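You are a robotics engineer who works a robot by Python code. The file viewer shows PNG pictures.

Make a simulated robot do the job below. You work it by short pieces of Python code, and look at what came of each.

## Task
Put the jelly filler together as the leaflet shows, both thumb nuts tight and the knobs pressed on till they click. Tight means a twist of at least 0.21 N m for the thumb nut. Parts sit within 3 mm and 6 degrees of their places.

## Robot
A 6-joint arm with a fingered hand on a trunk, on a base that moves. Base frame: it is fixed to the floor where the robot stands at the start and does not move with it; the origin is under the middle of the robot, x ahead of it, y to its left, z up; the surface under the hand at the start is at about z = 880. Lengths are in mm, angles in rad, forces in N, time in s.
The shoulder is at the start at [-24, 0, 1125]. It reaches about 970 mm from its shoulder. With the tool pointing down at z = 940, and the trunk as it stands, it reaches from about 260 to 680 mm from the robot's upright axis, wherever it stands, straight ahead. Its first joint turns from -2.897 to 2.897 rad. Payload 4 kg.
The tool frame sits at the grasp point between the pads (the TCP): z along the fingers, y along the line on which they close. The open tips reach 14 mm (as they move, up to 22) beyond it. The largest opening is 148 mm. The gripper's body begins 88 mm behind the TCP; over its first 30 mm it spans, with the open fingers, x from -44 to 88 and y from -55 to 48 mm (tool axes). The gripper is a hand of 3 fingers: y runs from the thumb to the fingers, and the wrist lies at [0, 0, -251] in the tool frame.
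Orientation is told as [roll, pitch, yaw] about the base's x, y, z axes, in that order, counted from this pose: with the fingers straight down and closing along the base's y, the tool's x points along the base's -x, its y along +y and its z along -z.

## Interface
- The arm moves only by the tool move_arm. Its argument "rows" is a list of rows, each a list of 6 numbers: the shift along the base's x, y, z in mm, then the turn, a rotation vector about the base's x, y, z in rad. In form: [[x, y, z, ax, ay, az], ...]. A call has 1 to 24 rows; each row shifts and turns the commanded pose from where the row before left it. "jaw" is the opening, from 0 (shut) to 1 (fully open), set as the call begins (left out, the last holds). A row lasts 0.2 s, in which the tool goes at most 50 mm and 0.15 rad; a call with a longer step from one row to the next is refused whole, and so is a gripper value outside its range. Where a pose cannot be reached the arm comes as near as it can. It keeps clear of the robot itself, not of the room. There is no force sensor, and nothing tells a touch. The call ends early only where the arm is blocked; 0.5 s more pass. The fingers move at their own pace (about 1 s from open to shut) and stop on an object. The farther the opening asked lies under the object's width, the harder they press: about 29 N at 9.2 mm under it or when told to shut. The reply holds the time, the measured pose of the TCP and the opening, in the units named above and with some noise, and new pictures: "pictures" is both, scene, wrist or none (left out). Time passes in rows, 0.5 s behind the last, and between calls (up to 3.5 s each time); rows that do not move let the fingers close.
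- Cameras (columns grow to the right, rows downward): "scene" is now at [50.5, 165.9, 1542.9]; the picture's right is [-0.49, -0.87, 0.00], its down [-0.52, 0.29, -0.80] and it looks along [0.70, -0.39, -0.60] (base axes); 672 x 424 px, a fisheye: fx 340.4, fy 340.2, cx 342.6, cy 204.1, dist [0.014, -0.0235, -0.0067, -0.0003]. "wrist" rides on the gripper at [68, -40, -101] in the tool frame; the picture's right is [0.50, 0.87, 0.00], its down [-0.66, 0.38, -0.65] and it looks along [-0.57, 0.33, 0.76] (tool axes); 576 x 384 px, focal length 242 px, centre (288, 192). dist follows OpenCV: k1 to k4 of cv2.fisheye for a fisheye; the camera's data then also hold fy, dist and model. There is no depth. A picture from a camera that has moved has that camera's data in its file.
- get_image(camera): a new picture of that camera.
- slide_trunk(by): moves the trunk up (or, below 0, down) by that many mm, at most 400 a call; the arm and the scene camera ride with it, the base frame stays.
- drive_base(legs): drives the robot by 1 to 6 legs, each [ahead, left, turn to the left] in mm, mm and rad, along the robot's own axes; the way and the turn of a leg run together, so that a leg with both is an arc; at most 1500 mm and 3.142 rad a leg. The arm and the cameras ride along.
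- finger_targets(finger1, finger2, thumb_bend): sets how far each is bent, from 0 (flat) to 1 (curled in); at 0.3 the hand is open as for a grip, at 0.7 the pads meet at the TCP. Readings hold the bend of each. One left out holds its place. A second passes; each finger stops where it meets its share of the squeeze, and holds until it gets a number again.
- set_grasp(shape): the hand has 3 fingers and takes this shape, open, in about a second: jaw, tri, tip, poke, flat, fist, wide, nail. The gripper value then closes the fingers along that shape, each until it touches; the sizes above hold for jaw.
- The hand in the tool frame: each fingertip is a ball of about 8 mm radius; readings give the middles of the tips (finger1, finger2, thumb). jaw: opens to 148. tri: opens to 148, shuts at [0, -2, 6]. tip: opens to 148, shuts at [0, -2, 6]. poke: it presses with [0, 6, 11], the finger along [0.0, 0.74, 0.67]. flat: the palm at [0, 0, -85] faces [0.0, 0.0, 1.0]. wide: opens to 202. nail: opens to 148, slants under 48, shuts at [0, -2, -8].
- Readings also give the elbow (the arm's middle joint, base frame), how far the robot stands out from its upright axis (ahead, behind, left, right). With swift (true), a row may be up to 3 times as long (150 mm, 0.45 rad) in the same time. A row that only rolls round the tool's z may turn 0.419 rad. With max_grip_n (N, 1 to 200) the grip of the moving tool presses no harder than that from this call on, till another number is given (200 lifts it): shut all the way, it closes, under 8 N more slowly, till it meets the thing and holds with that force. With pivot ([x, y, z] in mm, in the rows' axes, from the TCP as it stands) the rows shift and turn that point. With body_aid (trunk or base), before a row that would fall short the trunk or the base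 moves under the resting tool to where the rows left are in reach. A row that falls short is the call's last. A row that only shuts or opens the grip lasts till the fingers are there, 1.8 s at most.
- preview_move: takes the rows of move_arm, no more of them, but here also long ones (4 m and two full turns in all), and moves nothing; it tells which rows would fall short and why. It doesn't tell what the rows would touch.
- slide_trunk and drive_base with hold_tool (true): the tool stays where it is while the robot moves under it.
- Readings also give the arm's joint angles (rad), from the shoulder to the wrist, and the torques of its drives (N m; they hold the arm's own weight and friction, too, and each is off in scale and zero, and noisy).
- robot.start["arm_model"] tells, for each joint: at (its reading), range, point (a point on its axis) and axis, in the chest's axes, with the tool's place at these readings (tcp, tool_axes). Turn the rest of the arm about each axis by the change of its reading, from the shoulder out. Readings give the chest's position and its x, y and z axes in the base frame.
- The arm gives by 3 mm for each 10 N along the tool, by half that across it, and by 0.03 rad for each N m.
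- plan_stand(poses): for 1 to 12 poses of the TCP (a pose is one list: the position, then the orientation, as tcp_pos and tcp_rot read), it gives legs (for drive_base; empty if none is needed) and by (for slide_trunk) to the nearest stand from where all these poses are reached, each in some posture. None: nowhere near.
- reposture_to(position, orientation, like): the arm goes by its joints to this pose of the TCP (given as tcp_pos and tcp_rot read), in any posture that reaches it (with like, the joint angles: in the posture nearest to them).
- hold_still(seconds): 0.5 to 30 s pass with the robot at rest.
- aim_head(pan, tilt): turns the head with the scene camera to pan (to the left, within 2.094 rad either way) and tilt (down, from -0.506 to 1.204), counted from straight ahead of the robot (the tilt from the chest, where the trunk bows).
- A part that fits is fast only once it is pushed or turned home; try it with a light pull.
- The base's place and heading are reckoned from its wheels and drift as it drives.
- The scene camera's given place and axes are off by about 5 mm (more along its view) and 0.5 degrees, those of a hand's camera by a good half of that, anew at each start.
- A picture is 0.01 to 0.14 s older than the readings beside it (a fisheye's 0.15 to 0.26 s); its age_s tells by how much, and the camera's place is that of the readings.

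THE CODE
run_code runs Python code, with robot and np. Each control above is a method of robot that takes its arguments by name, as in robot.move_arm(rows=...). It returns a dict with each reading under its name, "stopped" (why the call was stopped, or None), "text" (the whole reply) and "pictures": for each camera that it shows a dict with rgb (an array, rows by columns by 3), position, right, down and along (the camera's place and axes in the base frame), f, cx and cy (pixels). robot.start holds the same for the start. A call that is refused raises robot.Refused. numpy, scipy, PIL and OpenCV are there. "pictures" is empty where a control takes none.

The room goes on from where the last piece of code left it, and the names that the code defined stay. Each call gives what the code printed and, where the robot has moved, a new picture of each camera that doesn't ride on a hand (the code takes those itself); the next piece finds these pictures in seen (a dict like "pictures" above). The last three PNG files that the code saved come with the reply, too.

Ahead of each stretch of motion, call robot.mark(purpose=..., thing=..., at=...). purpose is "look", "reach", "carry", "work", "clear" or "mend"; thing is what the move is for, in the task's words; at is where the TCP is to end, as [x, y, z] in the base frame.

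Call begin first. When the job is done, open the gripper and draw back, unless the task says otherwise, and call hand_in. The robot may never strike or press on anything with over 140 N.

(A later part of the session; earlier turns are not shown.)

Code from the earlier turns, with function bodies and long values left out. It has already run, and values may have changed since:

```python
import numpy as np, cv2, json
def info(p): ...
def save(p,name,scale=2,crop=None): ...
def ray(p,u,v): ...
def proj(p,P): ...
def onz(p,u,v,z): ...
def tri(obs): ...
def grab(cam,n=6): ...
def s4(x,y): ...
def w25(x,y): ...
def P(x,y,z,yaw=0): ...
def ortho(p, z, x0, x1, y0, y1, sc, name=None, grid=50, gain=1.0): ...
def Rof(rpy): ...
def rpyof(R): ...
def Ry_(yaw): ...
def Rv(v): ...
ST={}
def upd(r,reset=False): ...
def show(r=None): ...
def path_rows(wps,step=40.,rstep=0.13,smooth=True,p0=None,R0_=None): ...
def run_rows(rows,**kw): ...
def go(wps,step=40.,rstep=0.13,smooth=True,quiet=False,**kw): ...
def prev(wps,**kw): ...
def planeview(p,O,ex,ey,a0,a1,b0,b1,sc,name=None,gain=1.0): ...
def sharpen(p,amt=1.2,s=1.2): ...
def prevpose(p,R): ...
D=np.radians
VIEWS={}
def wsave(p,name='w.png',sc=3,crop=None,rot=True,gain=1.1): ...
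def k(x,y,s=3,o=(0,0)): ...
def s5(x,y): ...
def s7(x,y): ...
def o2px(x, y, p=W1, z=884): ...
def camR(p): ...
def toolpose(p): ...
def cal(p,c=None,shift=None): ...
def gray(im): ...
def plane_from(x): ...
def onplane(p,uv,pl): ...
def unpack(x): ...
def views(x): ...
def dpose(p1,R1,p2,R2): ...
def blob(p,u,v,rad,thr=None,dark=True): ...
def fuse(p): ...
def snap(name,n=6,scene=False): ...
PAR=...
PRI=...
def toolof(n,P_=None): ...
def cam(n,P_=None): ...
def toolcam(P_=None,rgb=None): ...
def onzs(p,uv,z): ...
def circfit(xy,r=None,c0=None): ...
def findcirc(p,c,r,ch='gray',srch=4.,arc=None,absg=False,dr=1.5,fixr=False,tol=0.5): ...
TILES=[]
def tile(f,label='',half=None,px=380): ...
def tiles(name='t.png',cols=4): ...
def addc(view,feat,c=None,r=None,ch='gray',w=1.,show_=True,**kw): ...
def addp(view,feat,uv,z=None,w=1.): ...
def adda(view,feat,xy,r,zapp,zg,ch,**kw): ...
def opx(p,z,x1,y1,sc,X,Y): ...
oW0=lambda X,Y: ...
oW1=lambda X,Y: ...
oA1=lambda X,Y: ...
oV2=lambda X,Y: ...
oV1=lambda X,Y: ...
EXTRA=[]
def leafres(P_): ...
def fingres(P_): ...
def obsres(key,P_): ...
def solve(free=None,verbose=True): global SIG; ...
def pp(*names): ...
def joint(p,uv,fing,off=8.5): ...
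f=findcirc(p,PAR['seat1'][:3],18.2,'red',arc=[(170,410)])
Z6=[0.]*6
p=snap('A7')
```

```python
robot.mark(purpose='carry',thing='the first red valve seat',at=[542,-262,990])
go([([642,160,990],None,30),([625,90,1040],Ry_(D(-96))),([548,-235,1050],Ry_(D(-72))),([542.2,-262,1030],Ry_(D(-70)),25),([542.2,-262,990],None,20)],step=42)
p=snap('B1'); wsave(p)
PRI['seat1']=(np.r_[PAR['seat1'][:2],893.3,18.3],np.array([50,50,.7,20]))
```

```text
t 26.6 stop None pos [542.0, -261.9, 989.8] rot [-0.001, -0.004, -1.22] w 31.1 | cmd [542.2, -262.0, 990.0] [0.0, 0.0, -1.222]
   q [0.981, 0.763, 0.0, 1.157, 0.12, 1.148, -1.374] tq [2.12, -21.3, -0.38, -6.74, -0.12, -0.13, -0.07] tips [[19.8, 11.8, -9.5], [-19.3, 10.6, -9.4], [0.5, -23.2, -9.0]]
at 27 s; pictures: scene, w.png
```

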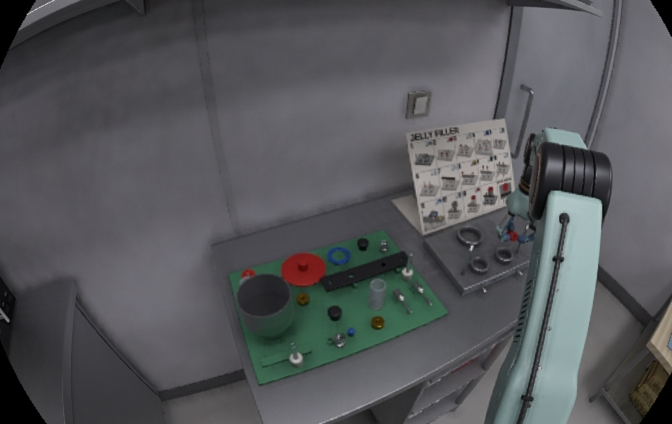

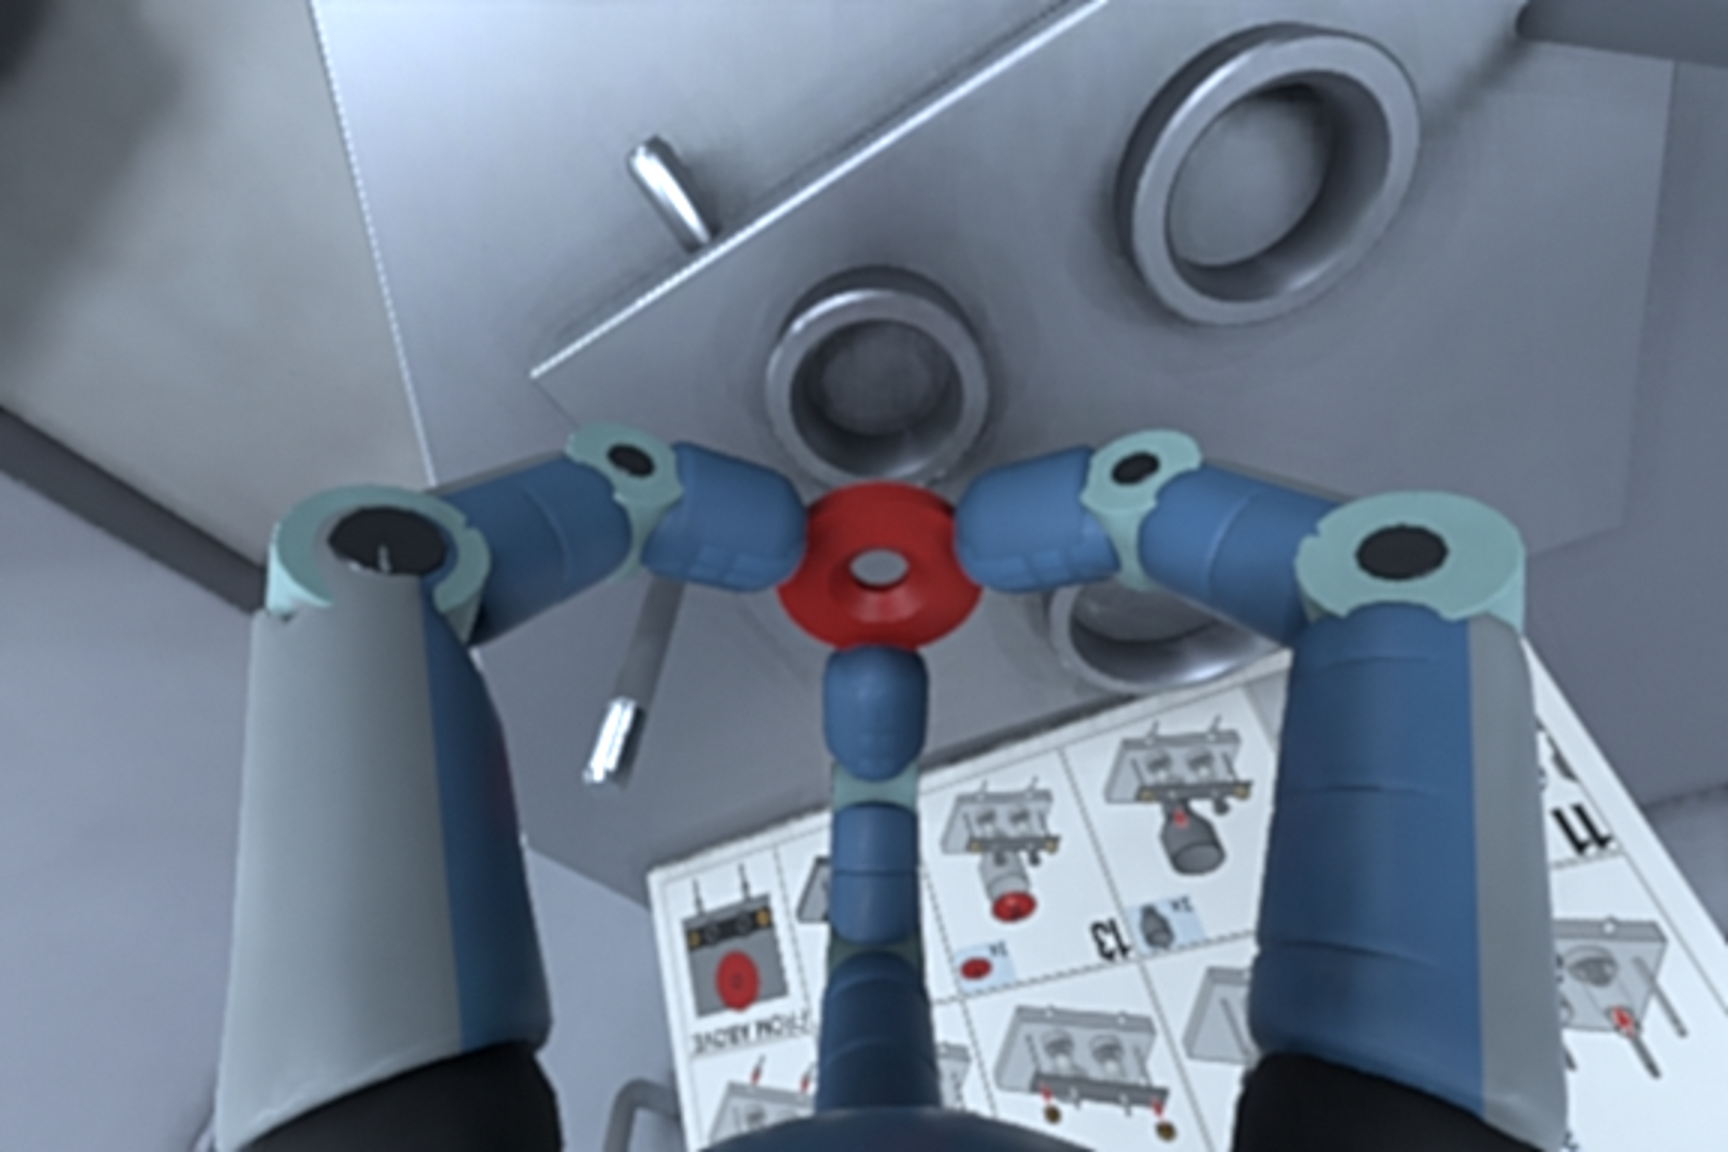

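```python
addc('B1','sL',ch='dark',srch=3); addc('B1','sR',ch='dark',srch=3)
addp('B1','plFR',k(532,375),w=.6)
addp('B1','pRtop',k(604,780),z=1015,w=.4); addp('V1','pRtop',k(601,716),w=.4)
def baseres(P_):
    a,b=P_['sL'],P_['sR']; m=(a[:2]+b[:2])/2
    return np.array([(a[2]-b[2])/.1,(a[3]-b[3])/.05,(P_['pLtop'][2]-P_['pRtop'][2])/.2,*((P_['pLtop'][:2]+P_['pRtop'][:2])/2-m)/.3,np.cross(a[:2]-b[:2],P_['pLtop'][:2]-P_['pRtop'][:2])/90/.3])
EXTRA.append((['sL','sR','pLtop','pRtop'],baseres))
solve(); pp('mount','seat1','sL','sR','sH','pLtop','pRtop','plFR','plBL','bar1','st1')
def inhand(view,z,r,ch,arc=None,**kw):
    """circle fixed in the tool; z = tool z of its plane. Works in a frame turned so that z is up: (x,-y,-z)"""
    t=toolcam(rgb=VIEWS[view]['rgb']); F=np.diag([1.,-1,-1])
    for k_ in('position','right','down','along'): t[k_]=F@t[k_]
    t['name']=view+' tool'
    c=kw.pop('c',(0,0)); f=findcirc(t,[c[0],-c[1],-z],r,ch,arc=arc,**kw); tile(f,'held')
    f['tool']=F@f['c']; s=r/f['r']; f['toolr']=F@(t['position']+s*(f['c']-t['position'])); return f
f=inhand('B1',-3.5,18.3,'red',arc=[(115,185),(235,300)],srch=3,dr=.5); print(f['tool'],f['r'],f['toolr'])
f=inhand('A7',-3.5,18.3,'red',arc=[(115,185),(235,300)],srch=3,dr=.5); print(f['tool'],f['r'],f['toolr'])
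f=inhand('A6',-4.5,18.3,'red',arc=[(115,305)],srch=3,dr=.5); print(f['tool'],f['r'],f['toolr'])
tiles(); print(toolof('B1')[0]-ST['cp'])
```

```text
cost 84.9 worst [(0.7, ('W1', 'pist2top')), (0.7, ('A1', 'pist2top')), (0.6, ('W1', 'brFL')), (0.6, ('V2', 'sR'))]
mount     [-2.25, -4.64, 0.82, -2.82, -1.47, -9.61, -0.92] +- [0.3, 0.8, 0.7, 1.3, 1.5, 1.2, 1.8]
seat1     [642.7, 160.74, 893.73, 18.36] +- [0.4, 0.6, 0.6, 0.1]
sL        [557.14, -173.21, 929.1, 20.66] +- [0.5, 0.6, 1.1, 0.1]
sR        [542.26, -262.0, 929.11, 20.64] +- [0.5, 0.6, 1.1, 0.1]
sH        [653.12, -235.2, 928.67, 32.54] +- [0.6, 0.9, 1.4, 0.2]
pLtop     [566.27, -119.22, 1015.74] +- [0.5, 0.7, 1.2]
pRtop     [533.22, -316.01, 1015.72] +- [0.6, 1.0, 1.2]
plFR      [486.8, -330.7, 913.74] +- [0.8, 2.3, 2.9]
plBL      [720.79, -120.96, 911.24] +- [2.0, 1.0, 3.1]
bar1      [619.69, 111.55, 963.28, 17.97] +- [0.4, 0.7, 0.9, 0.2]
st1       [-1.01, -1.87, -1.15] +- [0.5, 0.5, 1.5]
[-0.8  0.3 -3.5] 18.010674161661253 [-1.9  1.  -2. ]
[-1.4  0.9 -3.5] 18.29176748503355 [-1.5  1.  -3.5]
[-1.6  0.9 -4.5] 18.309776996843222 [-1.5  0.9 -4.5]
[-0.3  0.9 -0.1]
at 27 s; pictures: t.png
```

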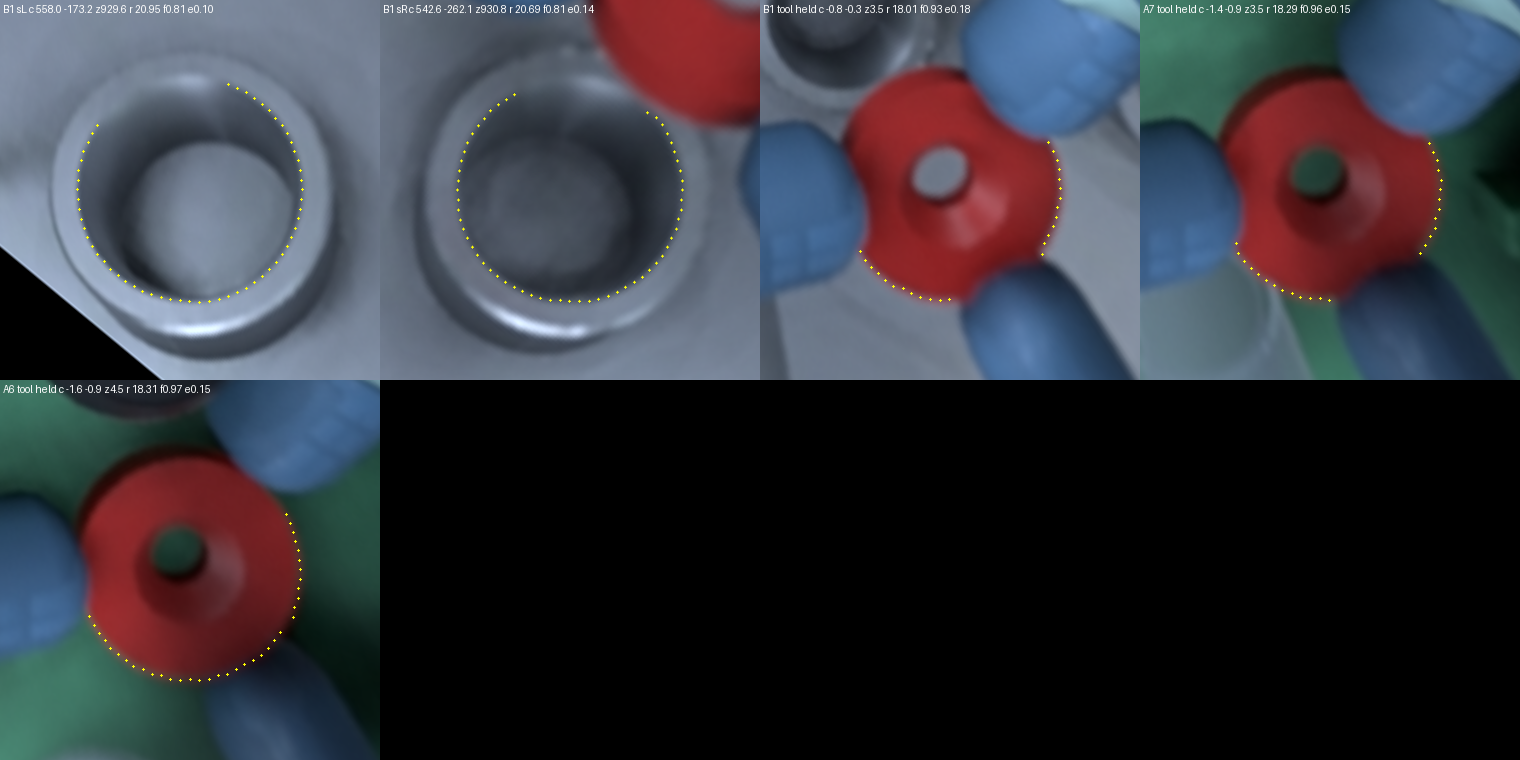

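```python
robot.mark(purpose='carry',thing='the first red valve seat',at=[541.1,-261.7,929.5])
go([([541.1,-261.7,940],None,18),([541.1,-261.7,929.5],None,5)],smooth=False)
p=snap('B2'); wsave(p,'w1.png',5,(130,90,450,300),gain=1.4); print(toolof('B2')[0])
f=inhand('B2',-3,18.3,'red',arc=[(115,185),(235,300)],srch=3,dr=.5); print(f['tool'],f['r'],f['toolr'])
ortho(p,929,505,580,-300,-225,10,'o1.png',grid=10,gain=1.5); TILES.clear()
```

```text
t 28.1 stop None pos [541.7, -260.9, 929.8] rot [-0.001, -0.004, -1.22] w 30.5 | cmd [541.1, -261.7, 929.5] [0.0, 0.0, -1.222]
   q [0.972, 0.831, 0.0, 1.208, 0.127, 1.028, -1.379] tq [2.19, -21.81, -0.18, -6.68, 0.01, -0.01, -0.09] tips [[18.5, 11.2, -8.4], [-19.3, 11.1, -7.7], [0.5, -23.2, -9.0]]
[ 541.2 -260.4  930.1]
[ 0.6 -0.6 -3. ] 18.7550392031257 [ 2.3 -1.7 -5.3]
at 28 s; pictures: scene, w1.png, o1.png
```

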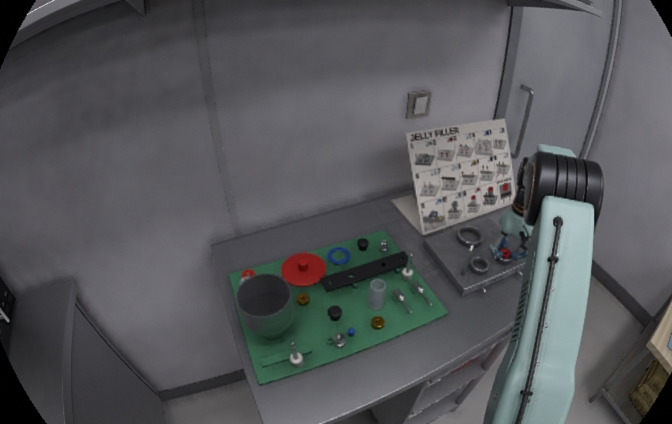

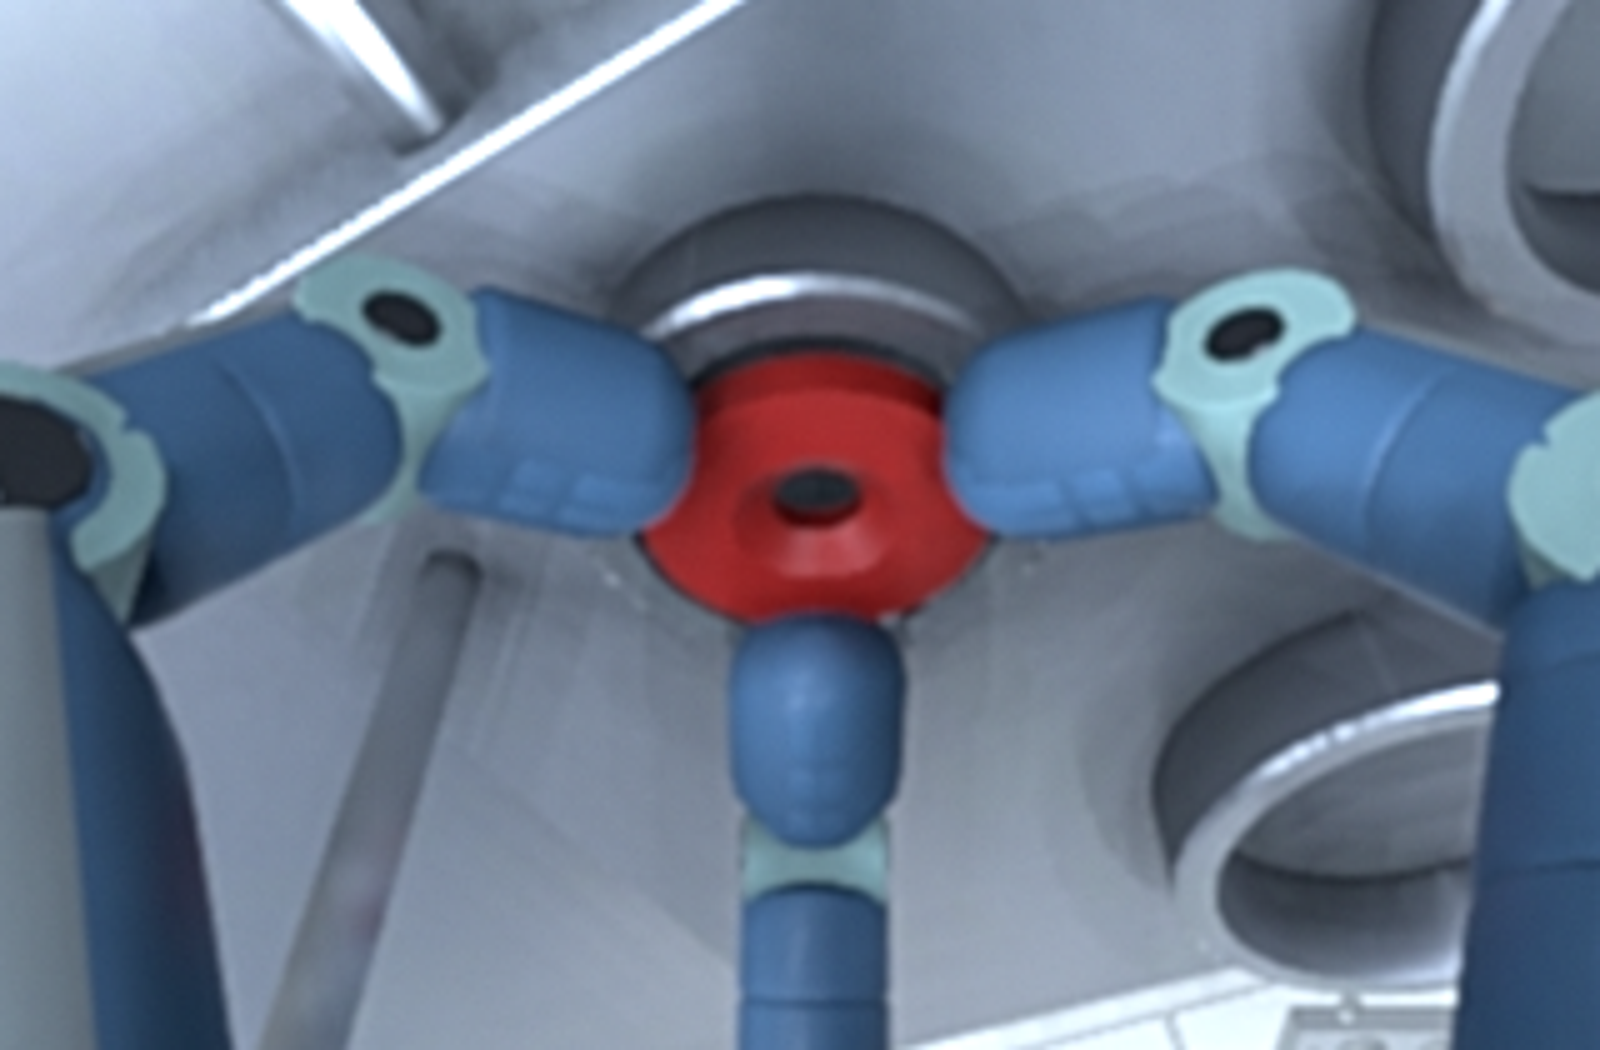

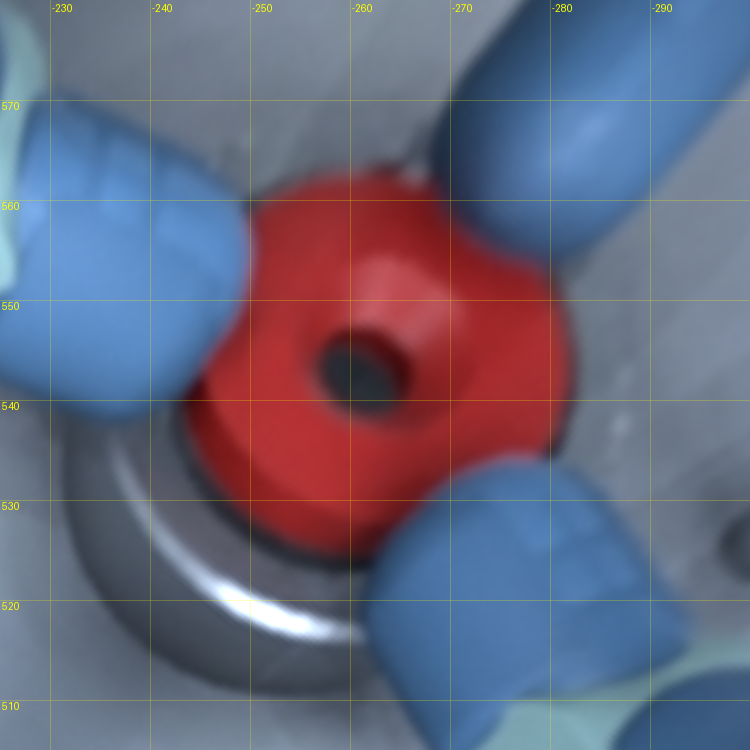

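```python
robot.mark(purpose='clear',thing='the first red valve seat',at=[541.5,-261.5,1000])
run_rows([Z6],jaw=48/148,max_grip_n=200); show()
go([([541.5,-261.5,1000],None)],step=25)
p=snap('B3'); wsave(p,'w1.png',5,(130,40,450,250),gain=1.4)
```

```text
t 29.4 stop None pos [541.6, -260.9, 929.8] rot [-0.001, -0.006, -1.22] w 48.5 | cmd [541.1, -261.7, 929.5] [0.0, 0.0, -1.222]
   q [0.972, 0.831, 0.0, 1.21, 0.127, 1.028, -1.379] tq [2.05, -21.35, -0.3, -7.16, -0.09, 0.04, -0.04] tips [[28.2, 15.7, -7.8], [-27.5, 16.8, -7.7], [-0.1, -32.0, -7.8]]
t 30.6 stop None pos [541.6, -261.0, 998.6] rot [-0.001, -0.006, -1.22] w 48.8 | cmd [541.5, -261.5, 1000.0] [0.0, 0.0, -1.222]
   q [0.983, 0.749, 0.0, 1.152, 0.119, 1.166, -1.372] tq [1.79, -20.97, -0.08, -7.08, -0.19, -0.03, 0.02] tips [[28.2, 15.7, -7.8], [-27.6, 15.7, -7.7], [0.0, -31.0, -8.2]]
at 31 s; pictures: scene, w1.png
```

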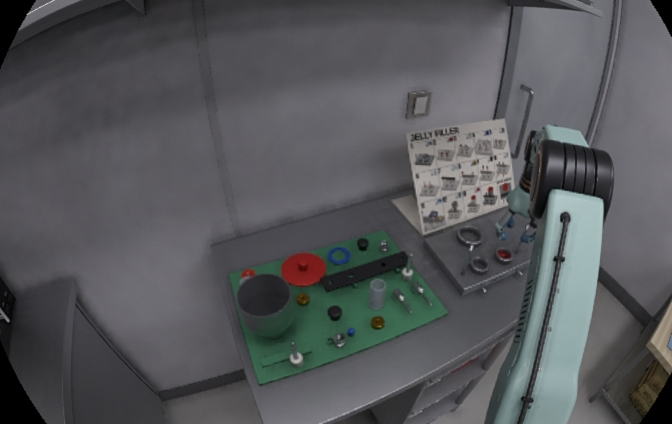

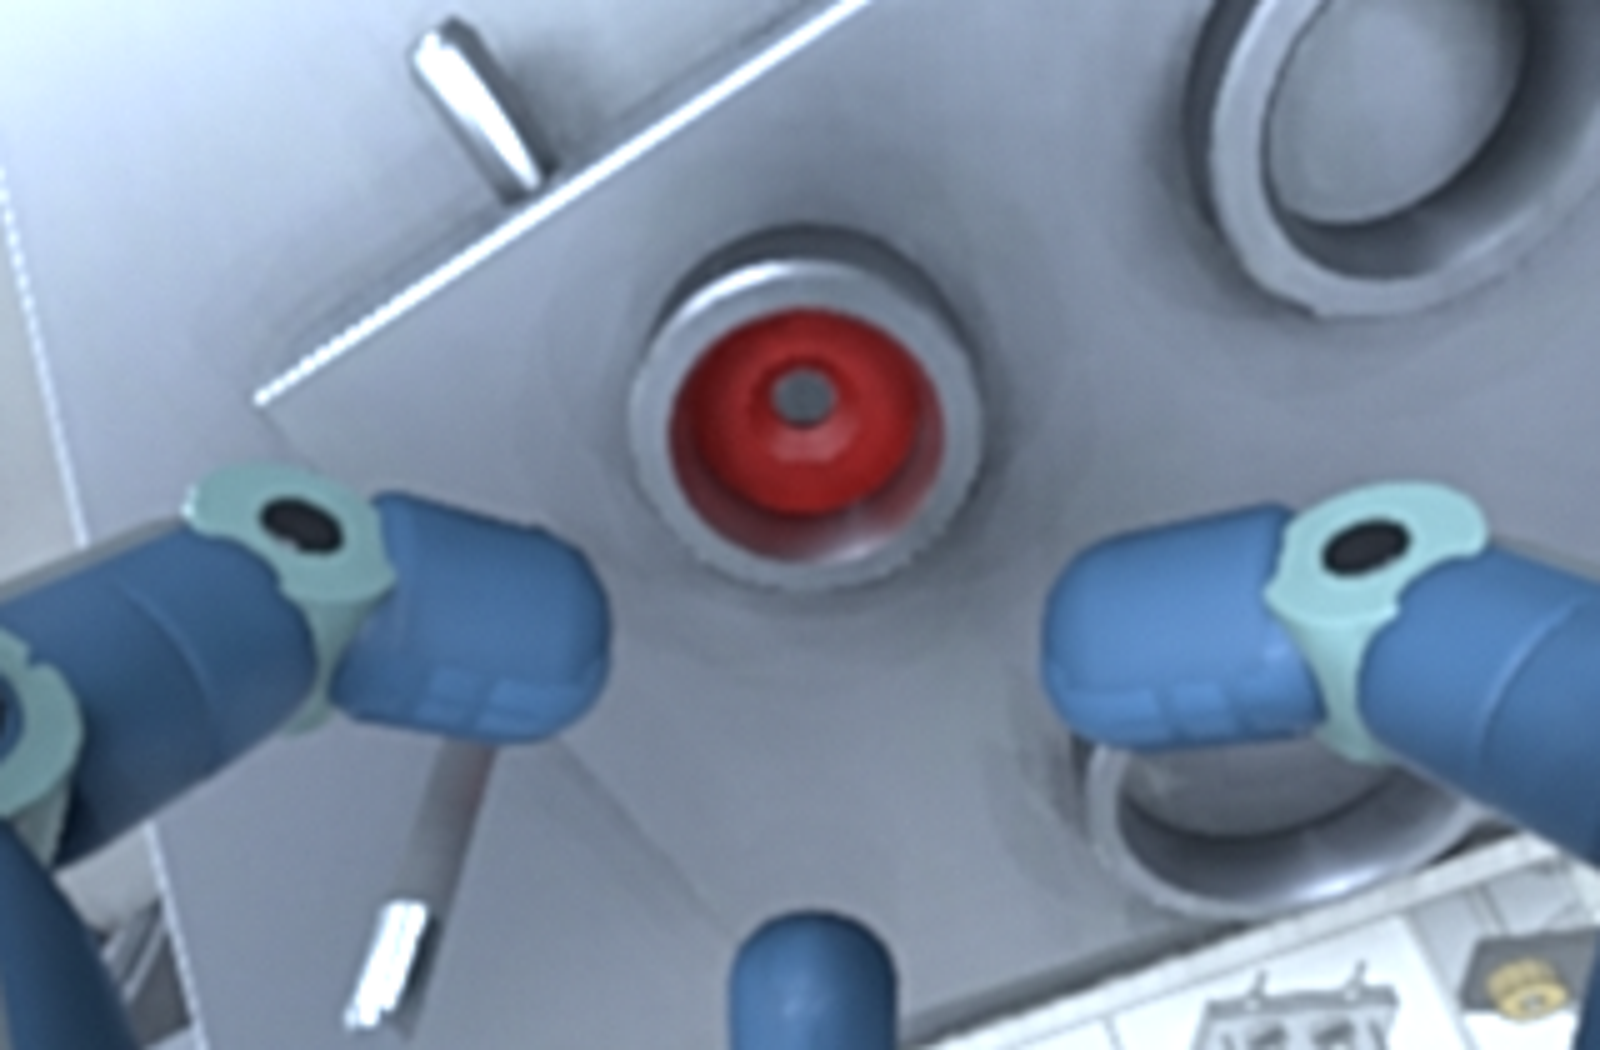

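```python
addc('B3','sR',ch='red',srch=2,arc=[(0,360)],absg=True,w=.5); addc('B3','sL',ch='dark',srch=2)
f=findcirc(cam('B3'),[542.3,-262,912],18.3,'R',arc=[(-130,50)],srch=3); tile(f,'seat in'); 
p=cam('B3'); s=18.3/f['r']; print('seat by size',p['position']+s*(f['c']-p['position']))
for z in(908,910,912,914,916): print(z,onz(p,*proj(p,f['c']),z))
tiles(); solve(); pp('mount','sL','sR')
robot.mark(purpose='reach',thing='the second red valve seat',at=[850,345,1030])
go([([545,-250,1045],None),([830,300,1050],Ry_(D(40))),([850,345,1030],Ry_(D(45)),30)],step=45,rstep=.15)
p=snap('C1'); wsave(p)
```

```text
seat by size [ 548.7 -267.1  901. ]
908 [ 546.2 -265.1  908. ]
910 [ 545.4 -264.5  910. ]
912 [ 544.7 -263.9  912. ]
914 [ 544.  -263.3  914. ]
916 [ 543.2 -262.7  916. ]
cost 88.6 worst [(0.7, ('W1', 'pist2top')), (0.7, ('A1', 'pist2top')), (0.6, ('W1', 'brFL')), (0.6, ('V2', 'sR'))]
mount     [-2.29, -4.63, 0.79, -2.85, -1.36, -9.43, -0.91] +- [0.3, 0.7, 0.7, 1.3, 1.5, 1.2, 1.8]
sL        [557.03, -173.31, 928.86, 20.67] +- [0.4, 0.5, 1.1, 0.1]
sR        [542.22, -262.1, 928.87, 20.65] +- [0.4, 0.5, 1.1, 0.1]
t 34.7 stop None pos [850.8, 346.6, 1029.6] rot [0.0, 0.002, 0.788] w 48.8 | cmd [850.0, 345.0, 1030.0] [0.0, 0.0, 0.785]
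   q [-0.136, 0.864, 0.0, 0.735, -0.019, 1.415, -2.218] tq [-0.2, -23.85, -0.06, -7.28, -0.13, -0.16, -0.07] tips [[28.2, 15.7, -7.8], [-27.6, 15.7, -7.7], [0.0, -31.0, -8.2]]
at 35 s; pictures: scene, t.png, w.png
```

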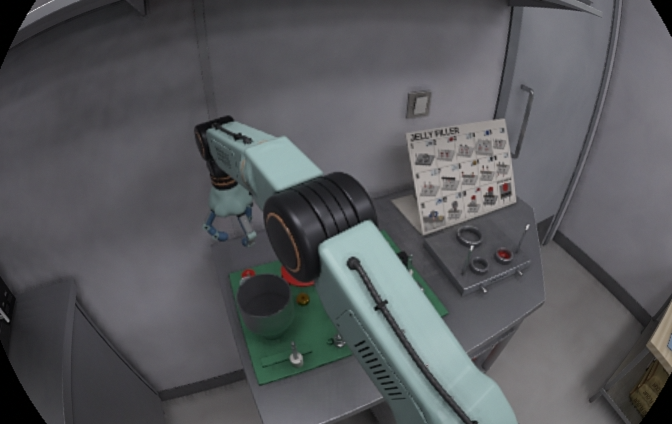

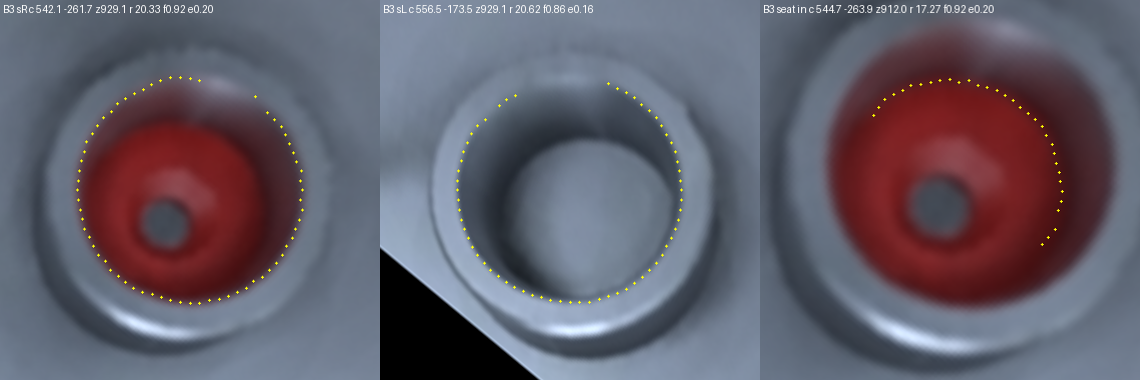

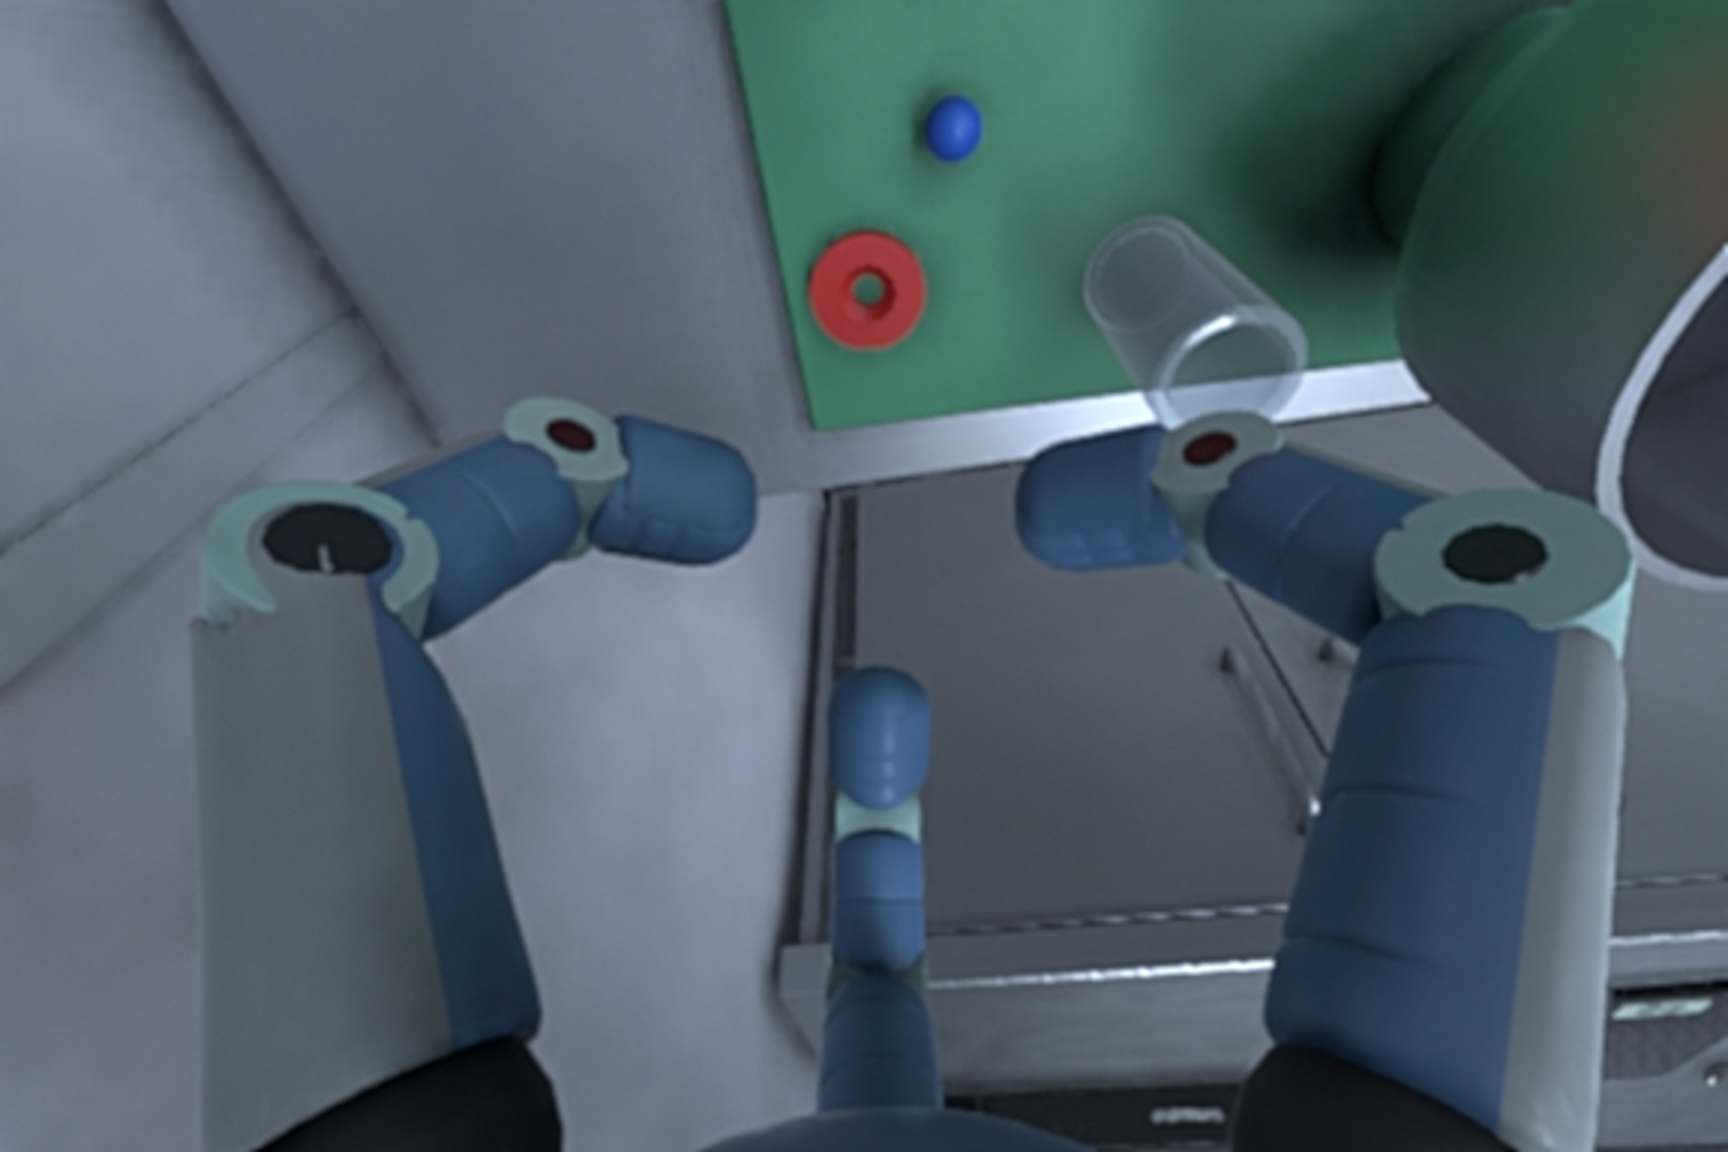

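```python
p=cam('C1')
c=onz(p,*k(868,289),893.5); addc('C1','seat2',c,18.35,'red',arc=[(-40,190)])
PRI['seat2']=(np.r_[c[:2],893.5,18.35],np.array([50,50,.7,.15]))
addc('W1','seat2',ch='red',srch=4,arc=[(-110,130)],w=.4)
addp('C1','ball2',k(954,128),z=901,w=.6); addp('W1','ball2',oW1(421,256),w=.5)
c=onz(p,*k(1230,378),963); addc('C1','bar2',c,18,'gray',arc=[(150,380)],srch=4,absg=True)
EXTRA.append((['bar1','bar2','ball1','ball2'],lambda P_:np.array([(P_['bar1'][2]-P_['bar2'][2])/.2,(P_['bar1'][3]-P_['bar2'][3])/.1,(P_['ball1'][2]-P_['ball2'][2])/.3])))
addp('C1','matBL',k(815,430),z=889,w=.6); addp('W1','matBL',oW1(202,101),w=.5)
tiles(); solve(); pp('mount','seat2','ball2','bar2','ball1','matBL','st1')
ortho(cam('C1'),889,640,900,270,430,5,'o1.png',grid=20,gain=1.3)
```

```text
cost 109.8 worst [(1.1, ('C1', 'bar2')), (0.8, ('A1', 'pist2top')), (0.7, ('W1', 'pist2top')), (0.6, ('W1', 'brFL'))]
mount     [-2.42, -4.88, 0.9, -2.89, -0.59, -9.15, -0.84] +- [0.3, 0.7, 0.7, 1.3, 1.4, 1.1, 1.7]
seat2     [853.43, 347.36, 893.61, 18.37] +- [0.6, 0.7, 0.7, 0.1]
ball2     [819.12, 308.29, 900.67] +- [0.9, 0.9, 1.7]
bar2      [766.82, 365.23, 963.13, 17.3] +- [0.6, 0.8, 0.9, 0.2]
ball1     [577.35, 204.5, 900.69] +- [0.6, 0.6, 1.6]
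matBL     [884.82, 392.84, 888.89] +- [1.8, 2.6, 4.8]
st1       [-0.99, -1.93, -1.33] +- [0.5, 0.5, 1.4]
at 35 s; pictures: t.png, o1.png
```

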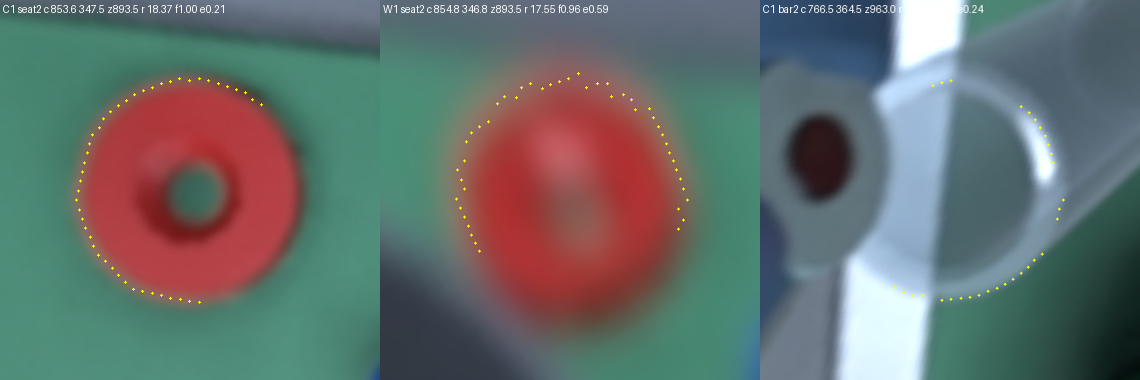

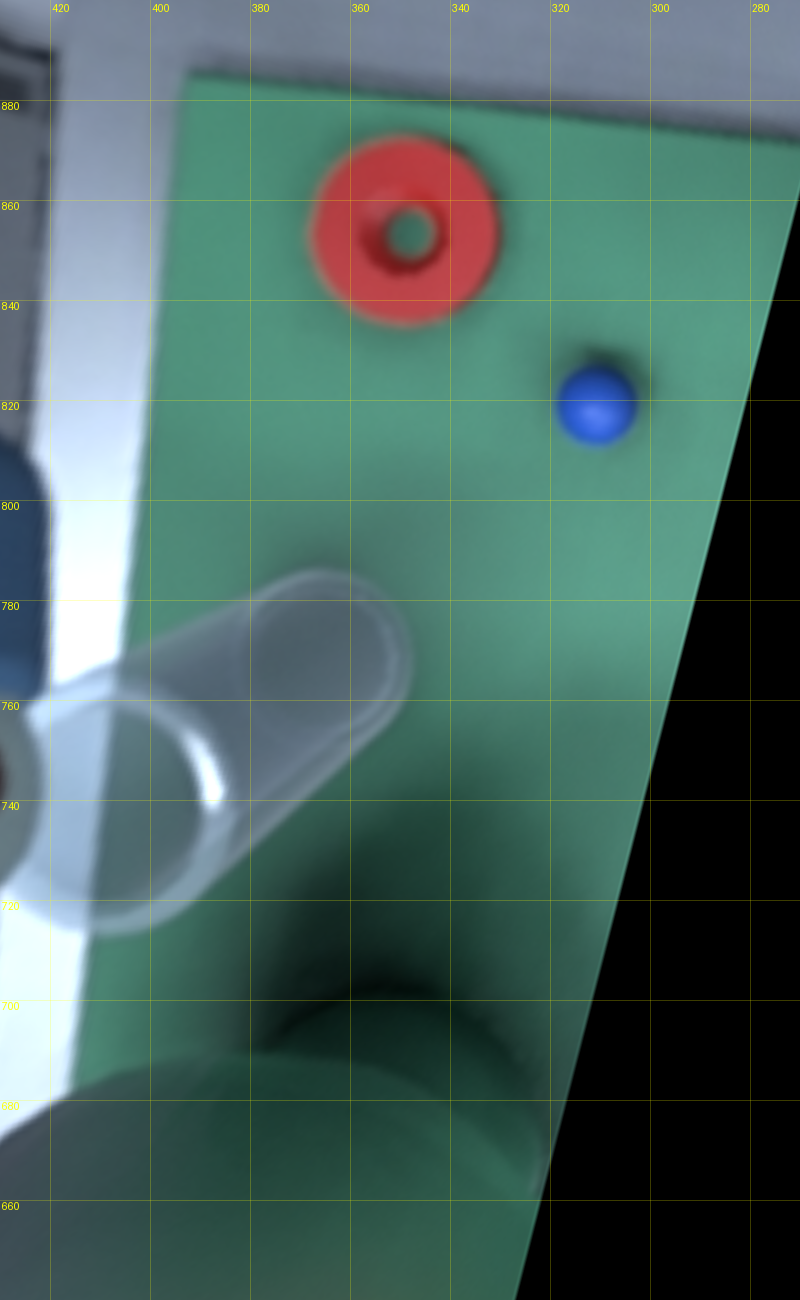

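```python
OFFS=np.array([0.1,1.0,-0.5])
ST['cp']=ST['cp']+OFFS
robot.mark(purpose='reach',thing='the second red valve seat',at=[853.3,347.2,888])
go([([853.2,347.0,930],None,35),([853.2,347.0,902],None,14)],smooth=False)
p=snap('C2'); wsave(p)
addc('C2','seat2',ch='red',arc=[(-40,190)]); solve(); pp('mount','seat2'); TILES.clear()
print(toolof('C2')[0]-ST['cp'])
```

```text
t 36.1 stop None pos [854.1, 347.4, 901.9] rot [0.002, 0.003, 0.787] w 48.8 | cmd [853.2, 347.0, 902.0] [0.0, 0.0, 0.785]
   q [-0.133, 0.983, 0.0, 0.871, -0.019, 1.161, -2.217] tq [-0.46, -24.4, 0.0, -7.01, -0.14, -0.1, 0.01] tips [[28.2, 15.7, -7.8], [-27.6, 15.7, -7.7], [0.0, -31.0, -8.2]]
cost 110.8 worst [(1.1, ('C1', 'bar2')), (0.8, ('A1', 'pist2top')), (0.7, ('W1', 'pist2top')), (0.7, ('W1', 'ball2'))]
mount     [-2.44, -5.09, 0.96, -3.16, -0.4, -9.17, -0.66] +- [0.3, 0.6, 0.6, 1.2, 1.4, 1.1, 1.7]
seat2     [853.45, 347.57, 893.72, 18.34] +- [0.4, 0.6, 0.6, 0.1]
[ 0.3  0.4 -0.5]
at 36 s; pictures: scene, w.png
```

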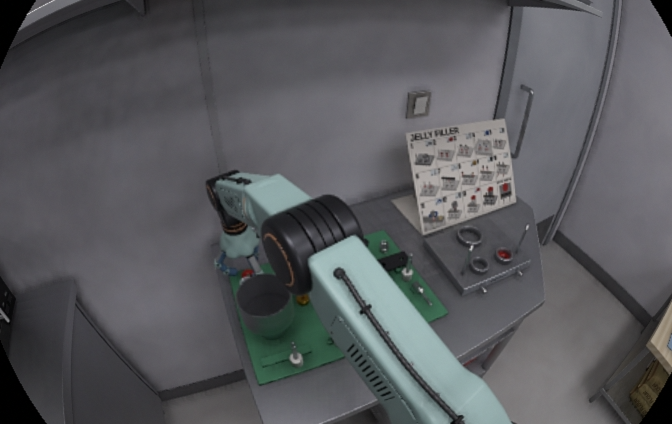

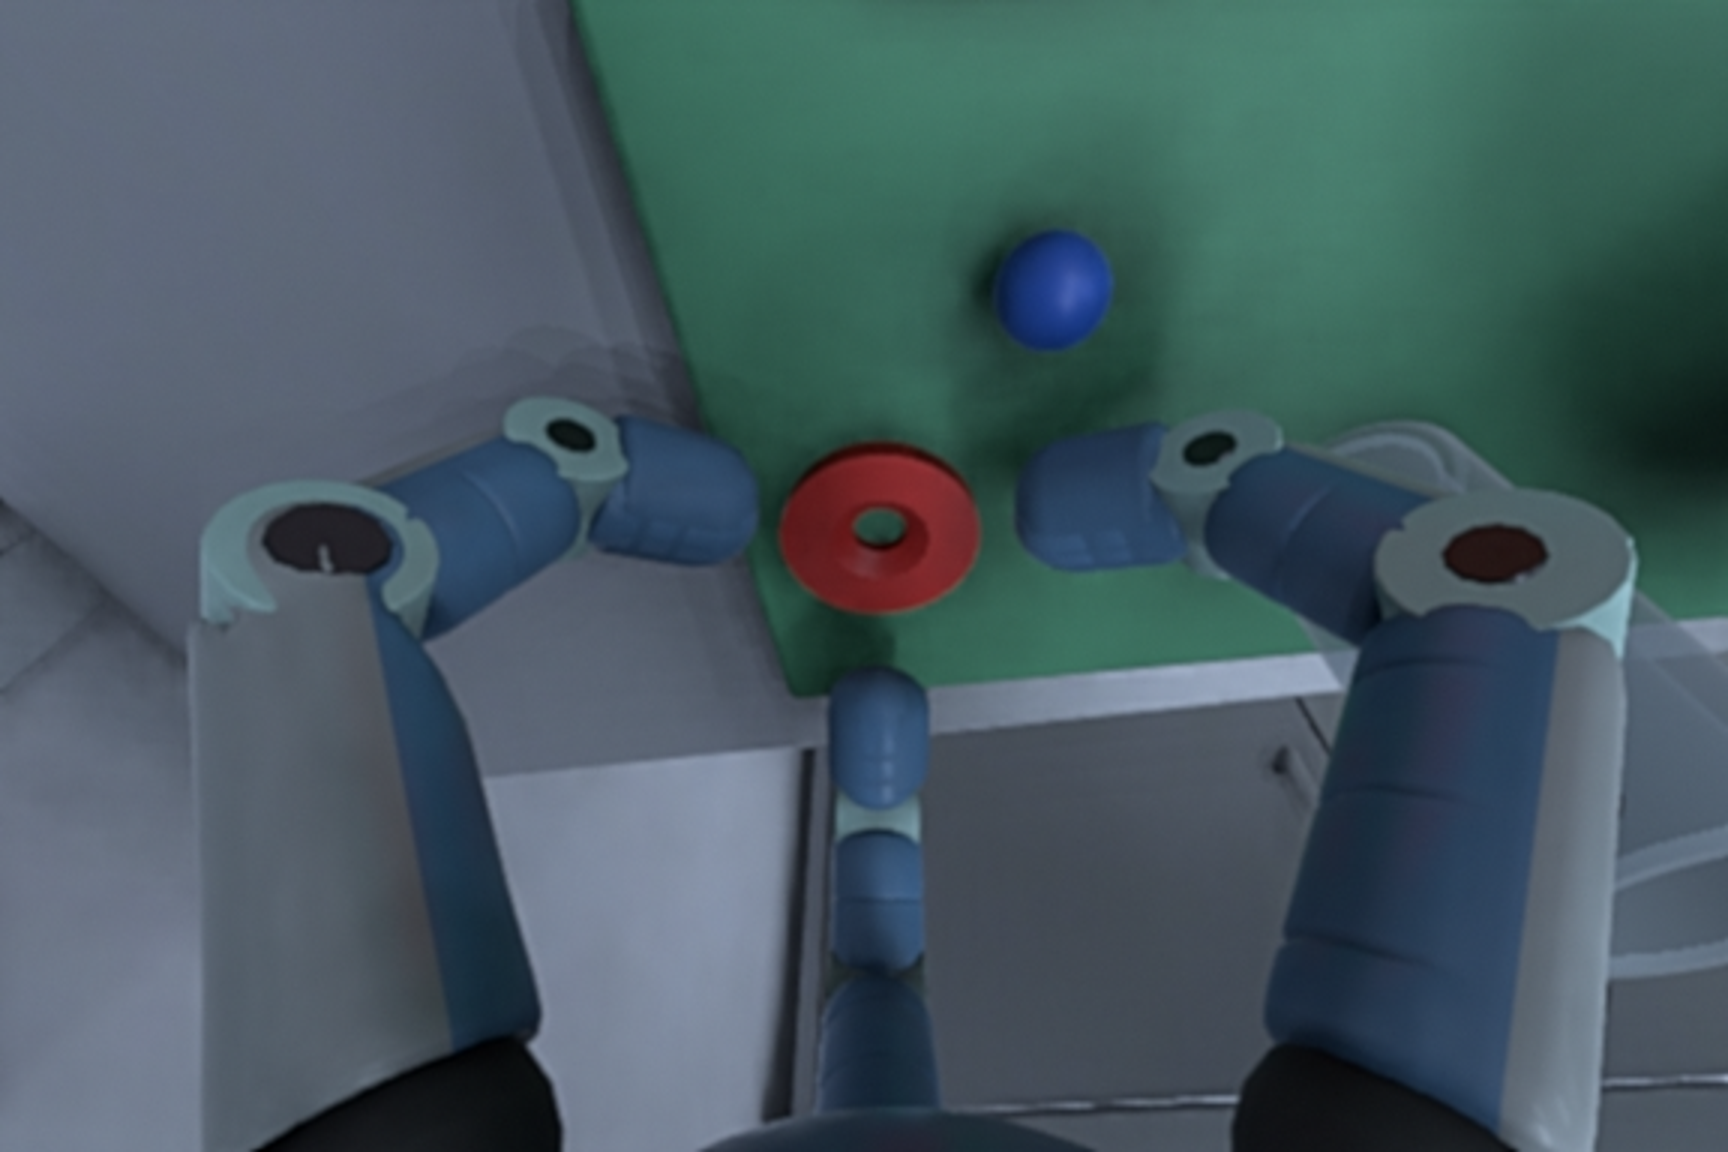

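```python
addp('C2','ball2',k(1053,290),w=.6); addp('C2','matBL',k(791,696),w=.6)
go([([853.3,347.2,891],None,6),([853.3,347.2,886.8],None,3)],smooth=False)
p=snap('C3'); print(toolof('C3')[0])
f=inhand('C3',-4.8,18.3,'red',arc=[(115,305)],srch=3,dr=.5); print(f['tool'],f['r'],f['toolr'])
run_rows([Z6,Z6,Z6],jaw=0.0,max_grip_n=5); show()
robot.mark(purpose='carry',thing='the second red valve seat',at=[853,347,925])
go([([853.3,347.2,895],None,4),([853.3,347.2,925],None,10)],smooth=False)
p=snap('C4'); wsave(p,'w1.png',5,(130,90,450,300),gain=1.4)
f=inhand('C4',-4,18.3,'red',arc=[(115,185),(235,300)],srch=3,dr=.5); print(f['tool'],f['r'],f['toolr']); TILES.clear()
```

```text
t 37.2 stop None pos [853.2, 348.2, 889.8] rot [0.0, 0.001, 0.788] w 49.0 | cmd [853.3, 347.2, 886.8] [0.0, 0.0, 0.785]
   q [-0.133, 0.998, 0.0, 0.874, -0.019, 1.136, -2.217] tq [0.23, -20.38, -0.09, -5.38, -0.13, -0.12, -0.09] tips [[27.9, 16.3, -8.9], [-27.0, 15.7, -9.5], [0.5, -31.2, -7.9]]
[853.2 348.1 889.8]
[-0.1  0.3 -4.8] 18.04789091474712 [-1.1  0.9 -3.5]
t 38.3 stop None pos [853.1, 348.2, 889.7] rot [0.0, 0.003, 0.788] w 33.3 | cmd [853.3, 347.2, 886.8] [0.0, 0.0, 0.785]
   q [-0.133, 1.0, 0.0, 0.874, -0.019, 1.138, -2.217] tq [-0.19, -20.19, -0.05, -6.03, -0.21, 0.01, -0.13] tips [[21.5, 12.0, -9.3], [-19.9, 11.6, -8.3], [-0.2, -24.6, -9.6]]
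t 40.0 stop None pos [853.6, 346.6, 926.0] rot [0.0, 0.003, 0.788] w 31.1 | cmd [853.3, 347.2, 925.0] [0.0, 0.0, 0.785]
   q [-0.133, 0.955, 0.0, 0.855, -0.019, 1.201, -2.217] tq [-0.4, -23.17, 0.07, -7.26, -0.07, 0.0, -0.08] tips [[20.7, 11.2, -8.7], [-20.6, 10.2, -9.0], [0.5, -23.0, -9.1]]
[-0.  -0.8 -4. ] 17.9185459225763 [-1.5  0.1 -2. ]
at 40 s; pictures: scene, w1.png
```

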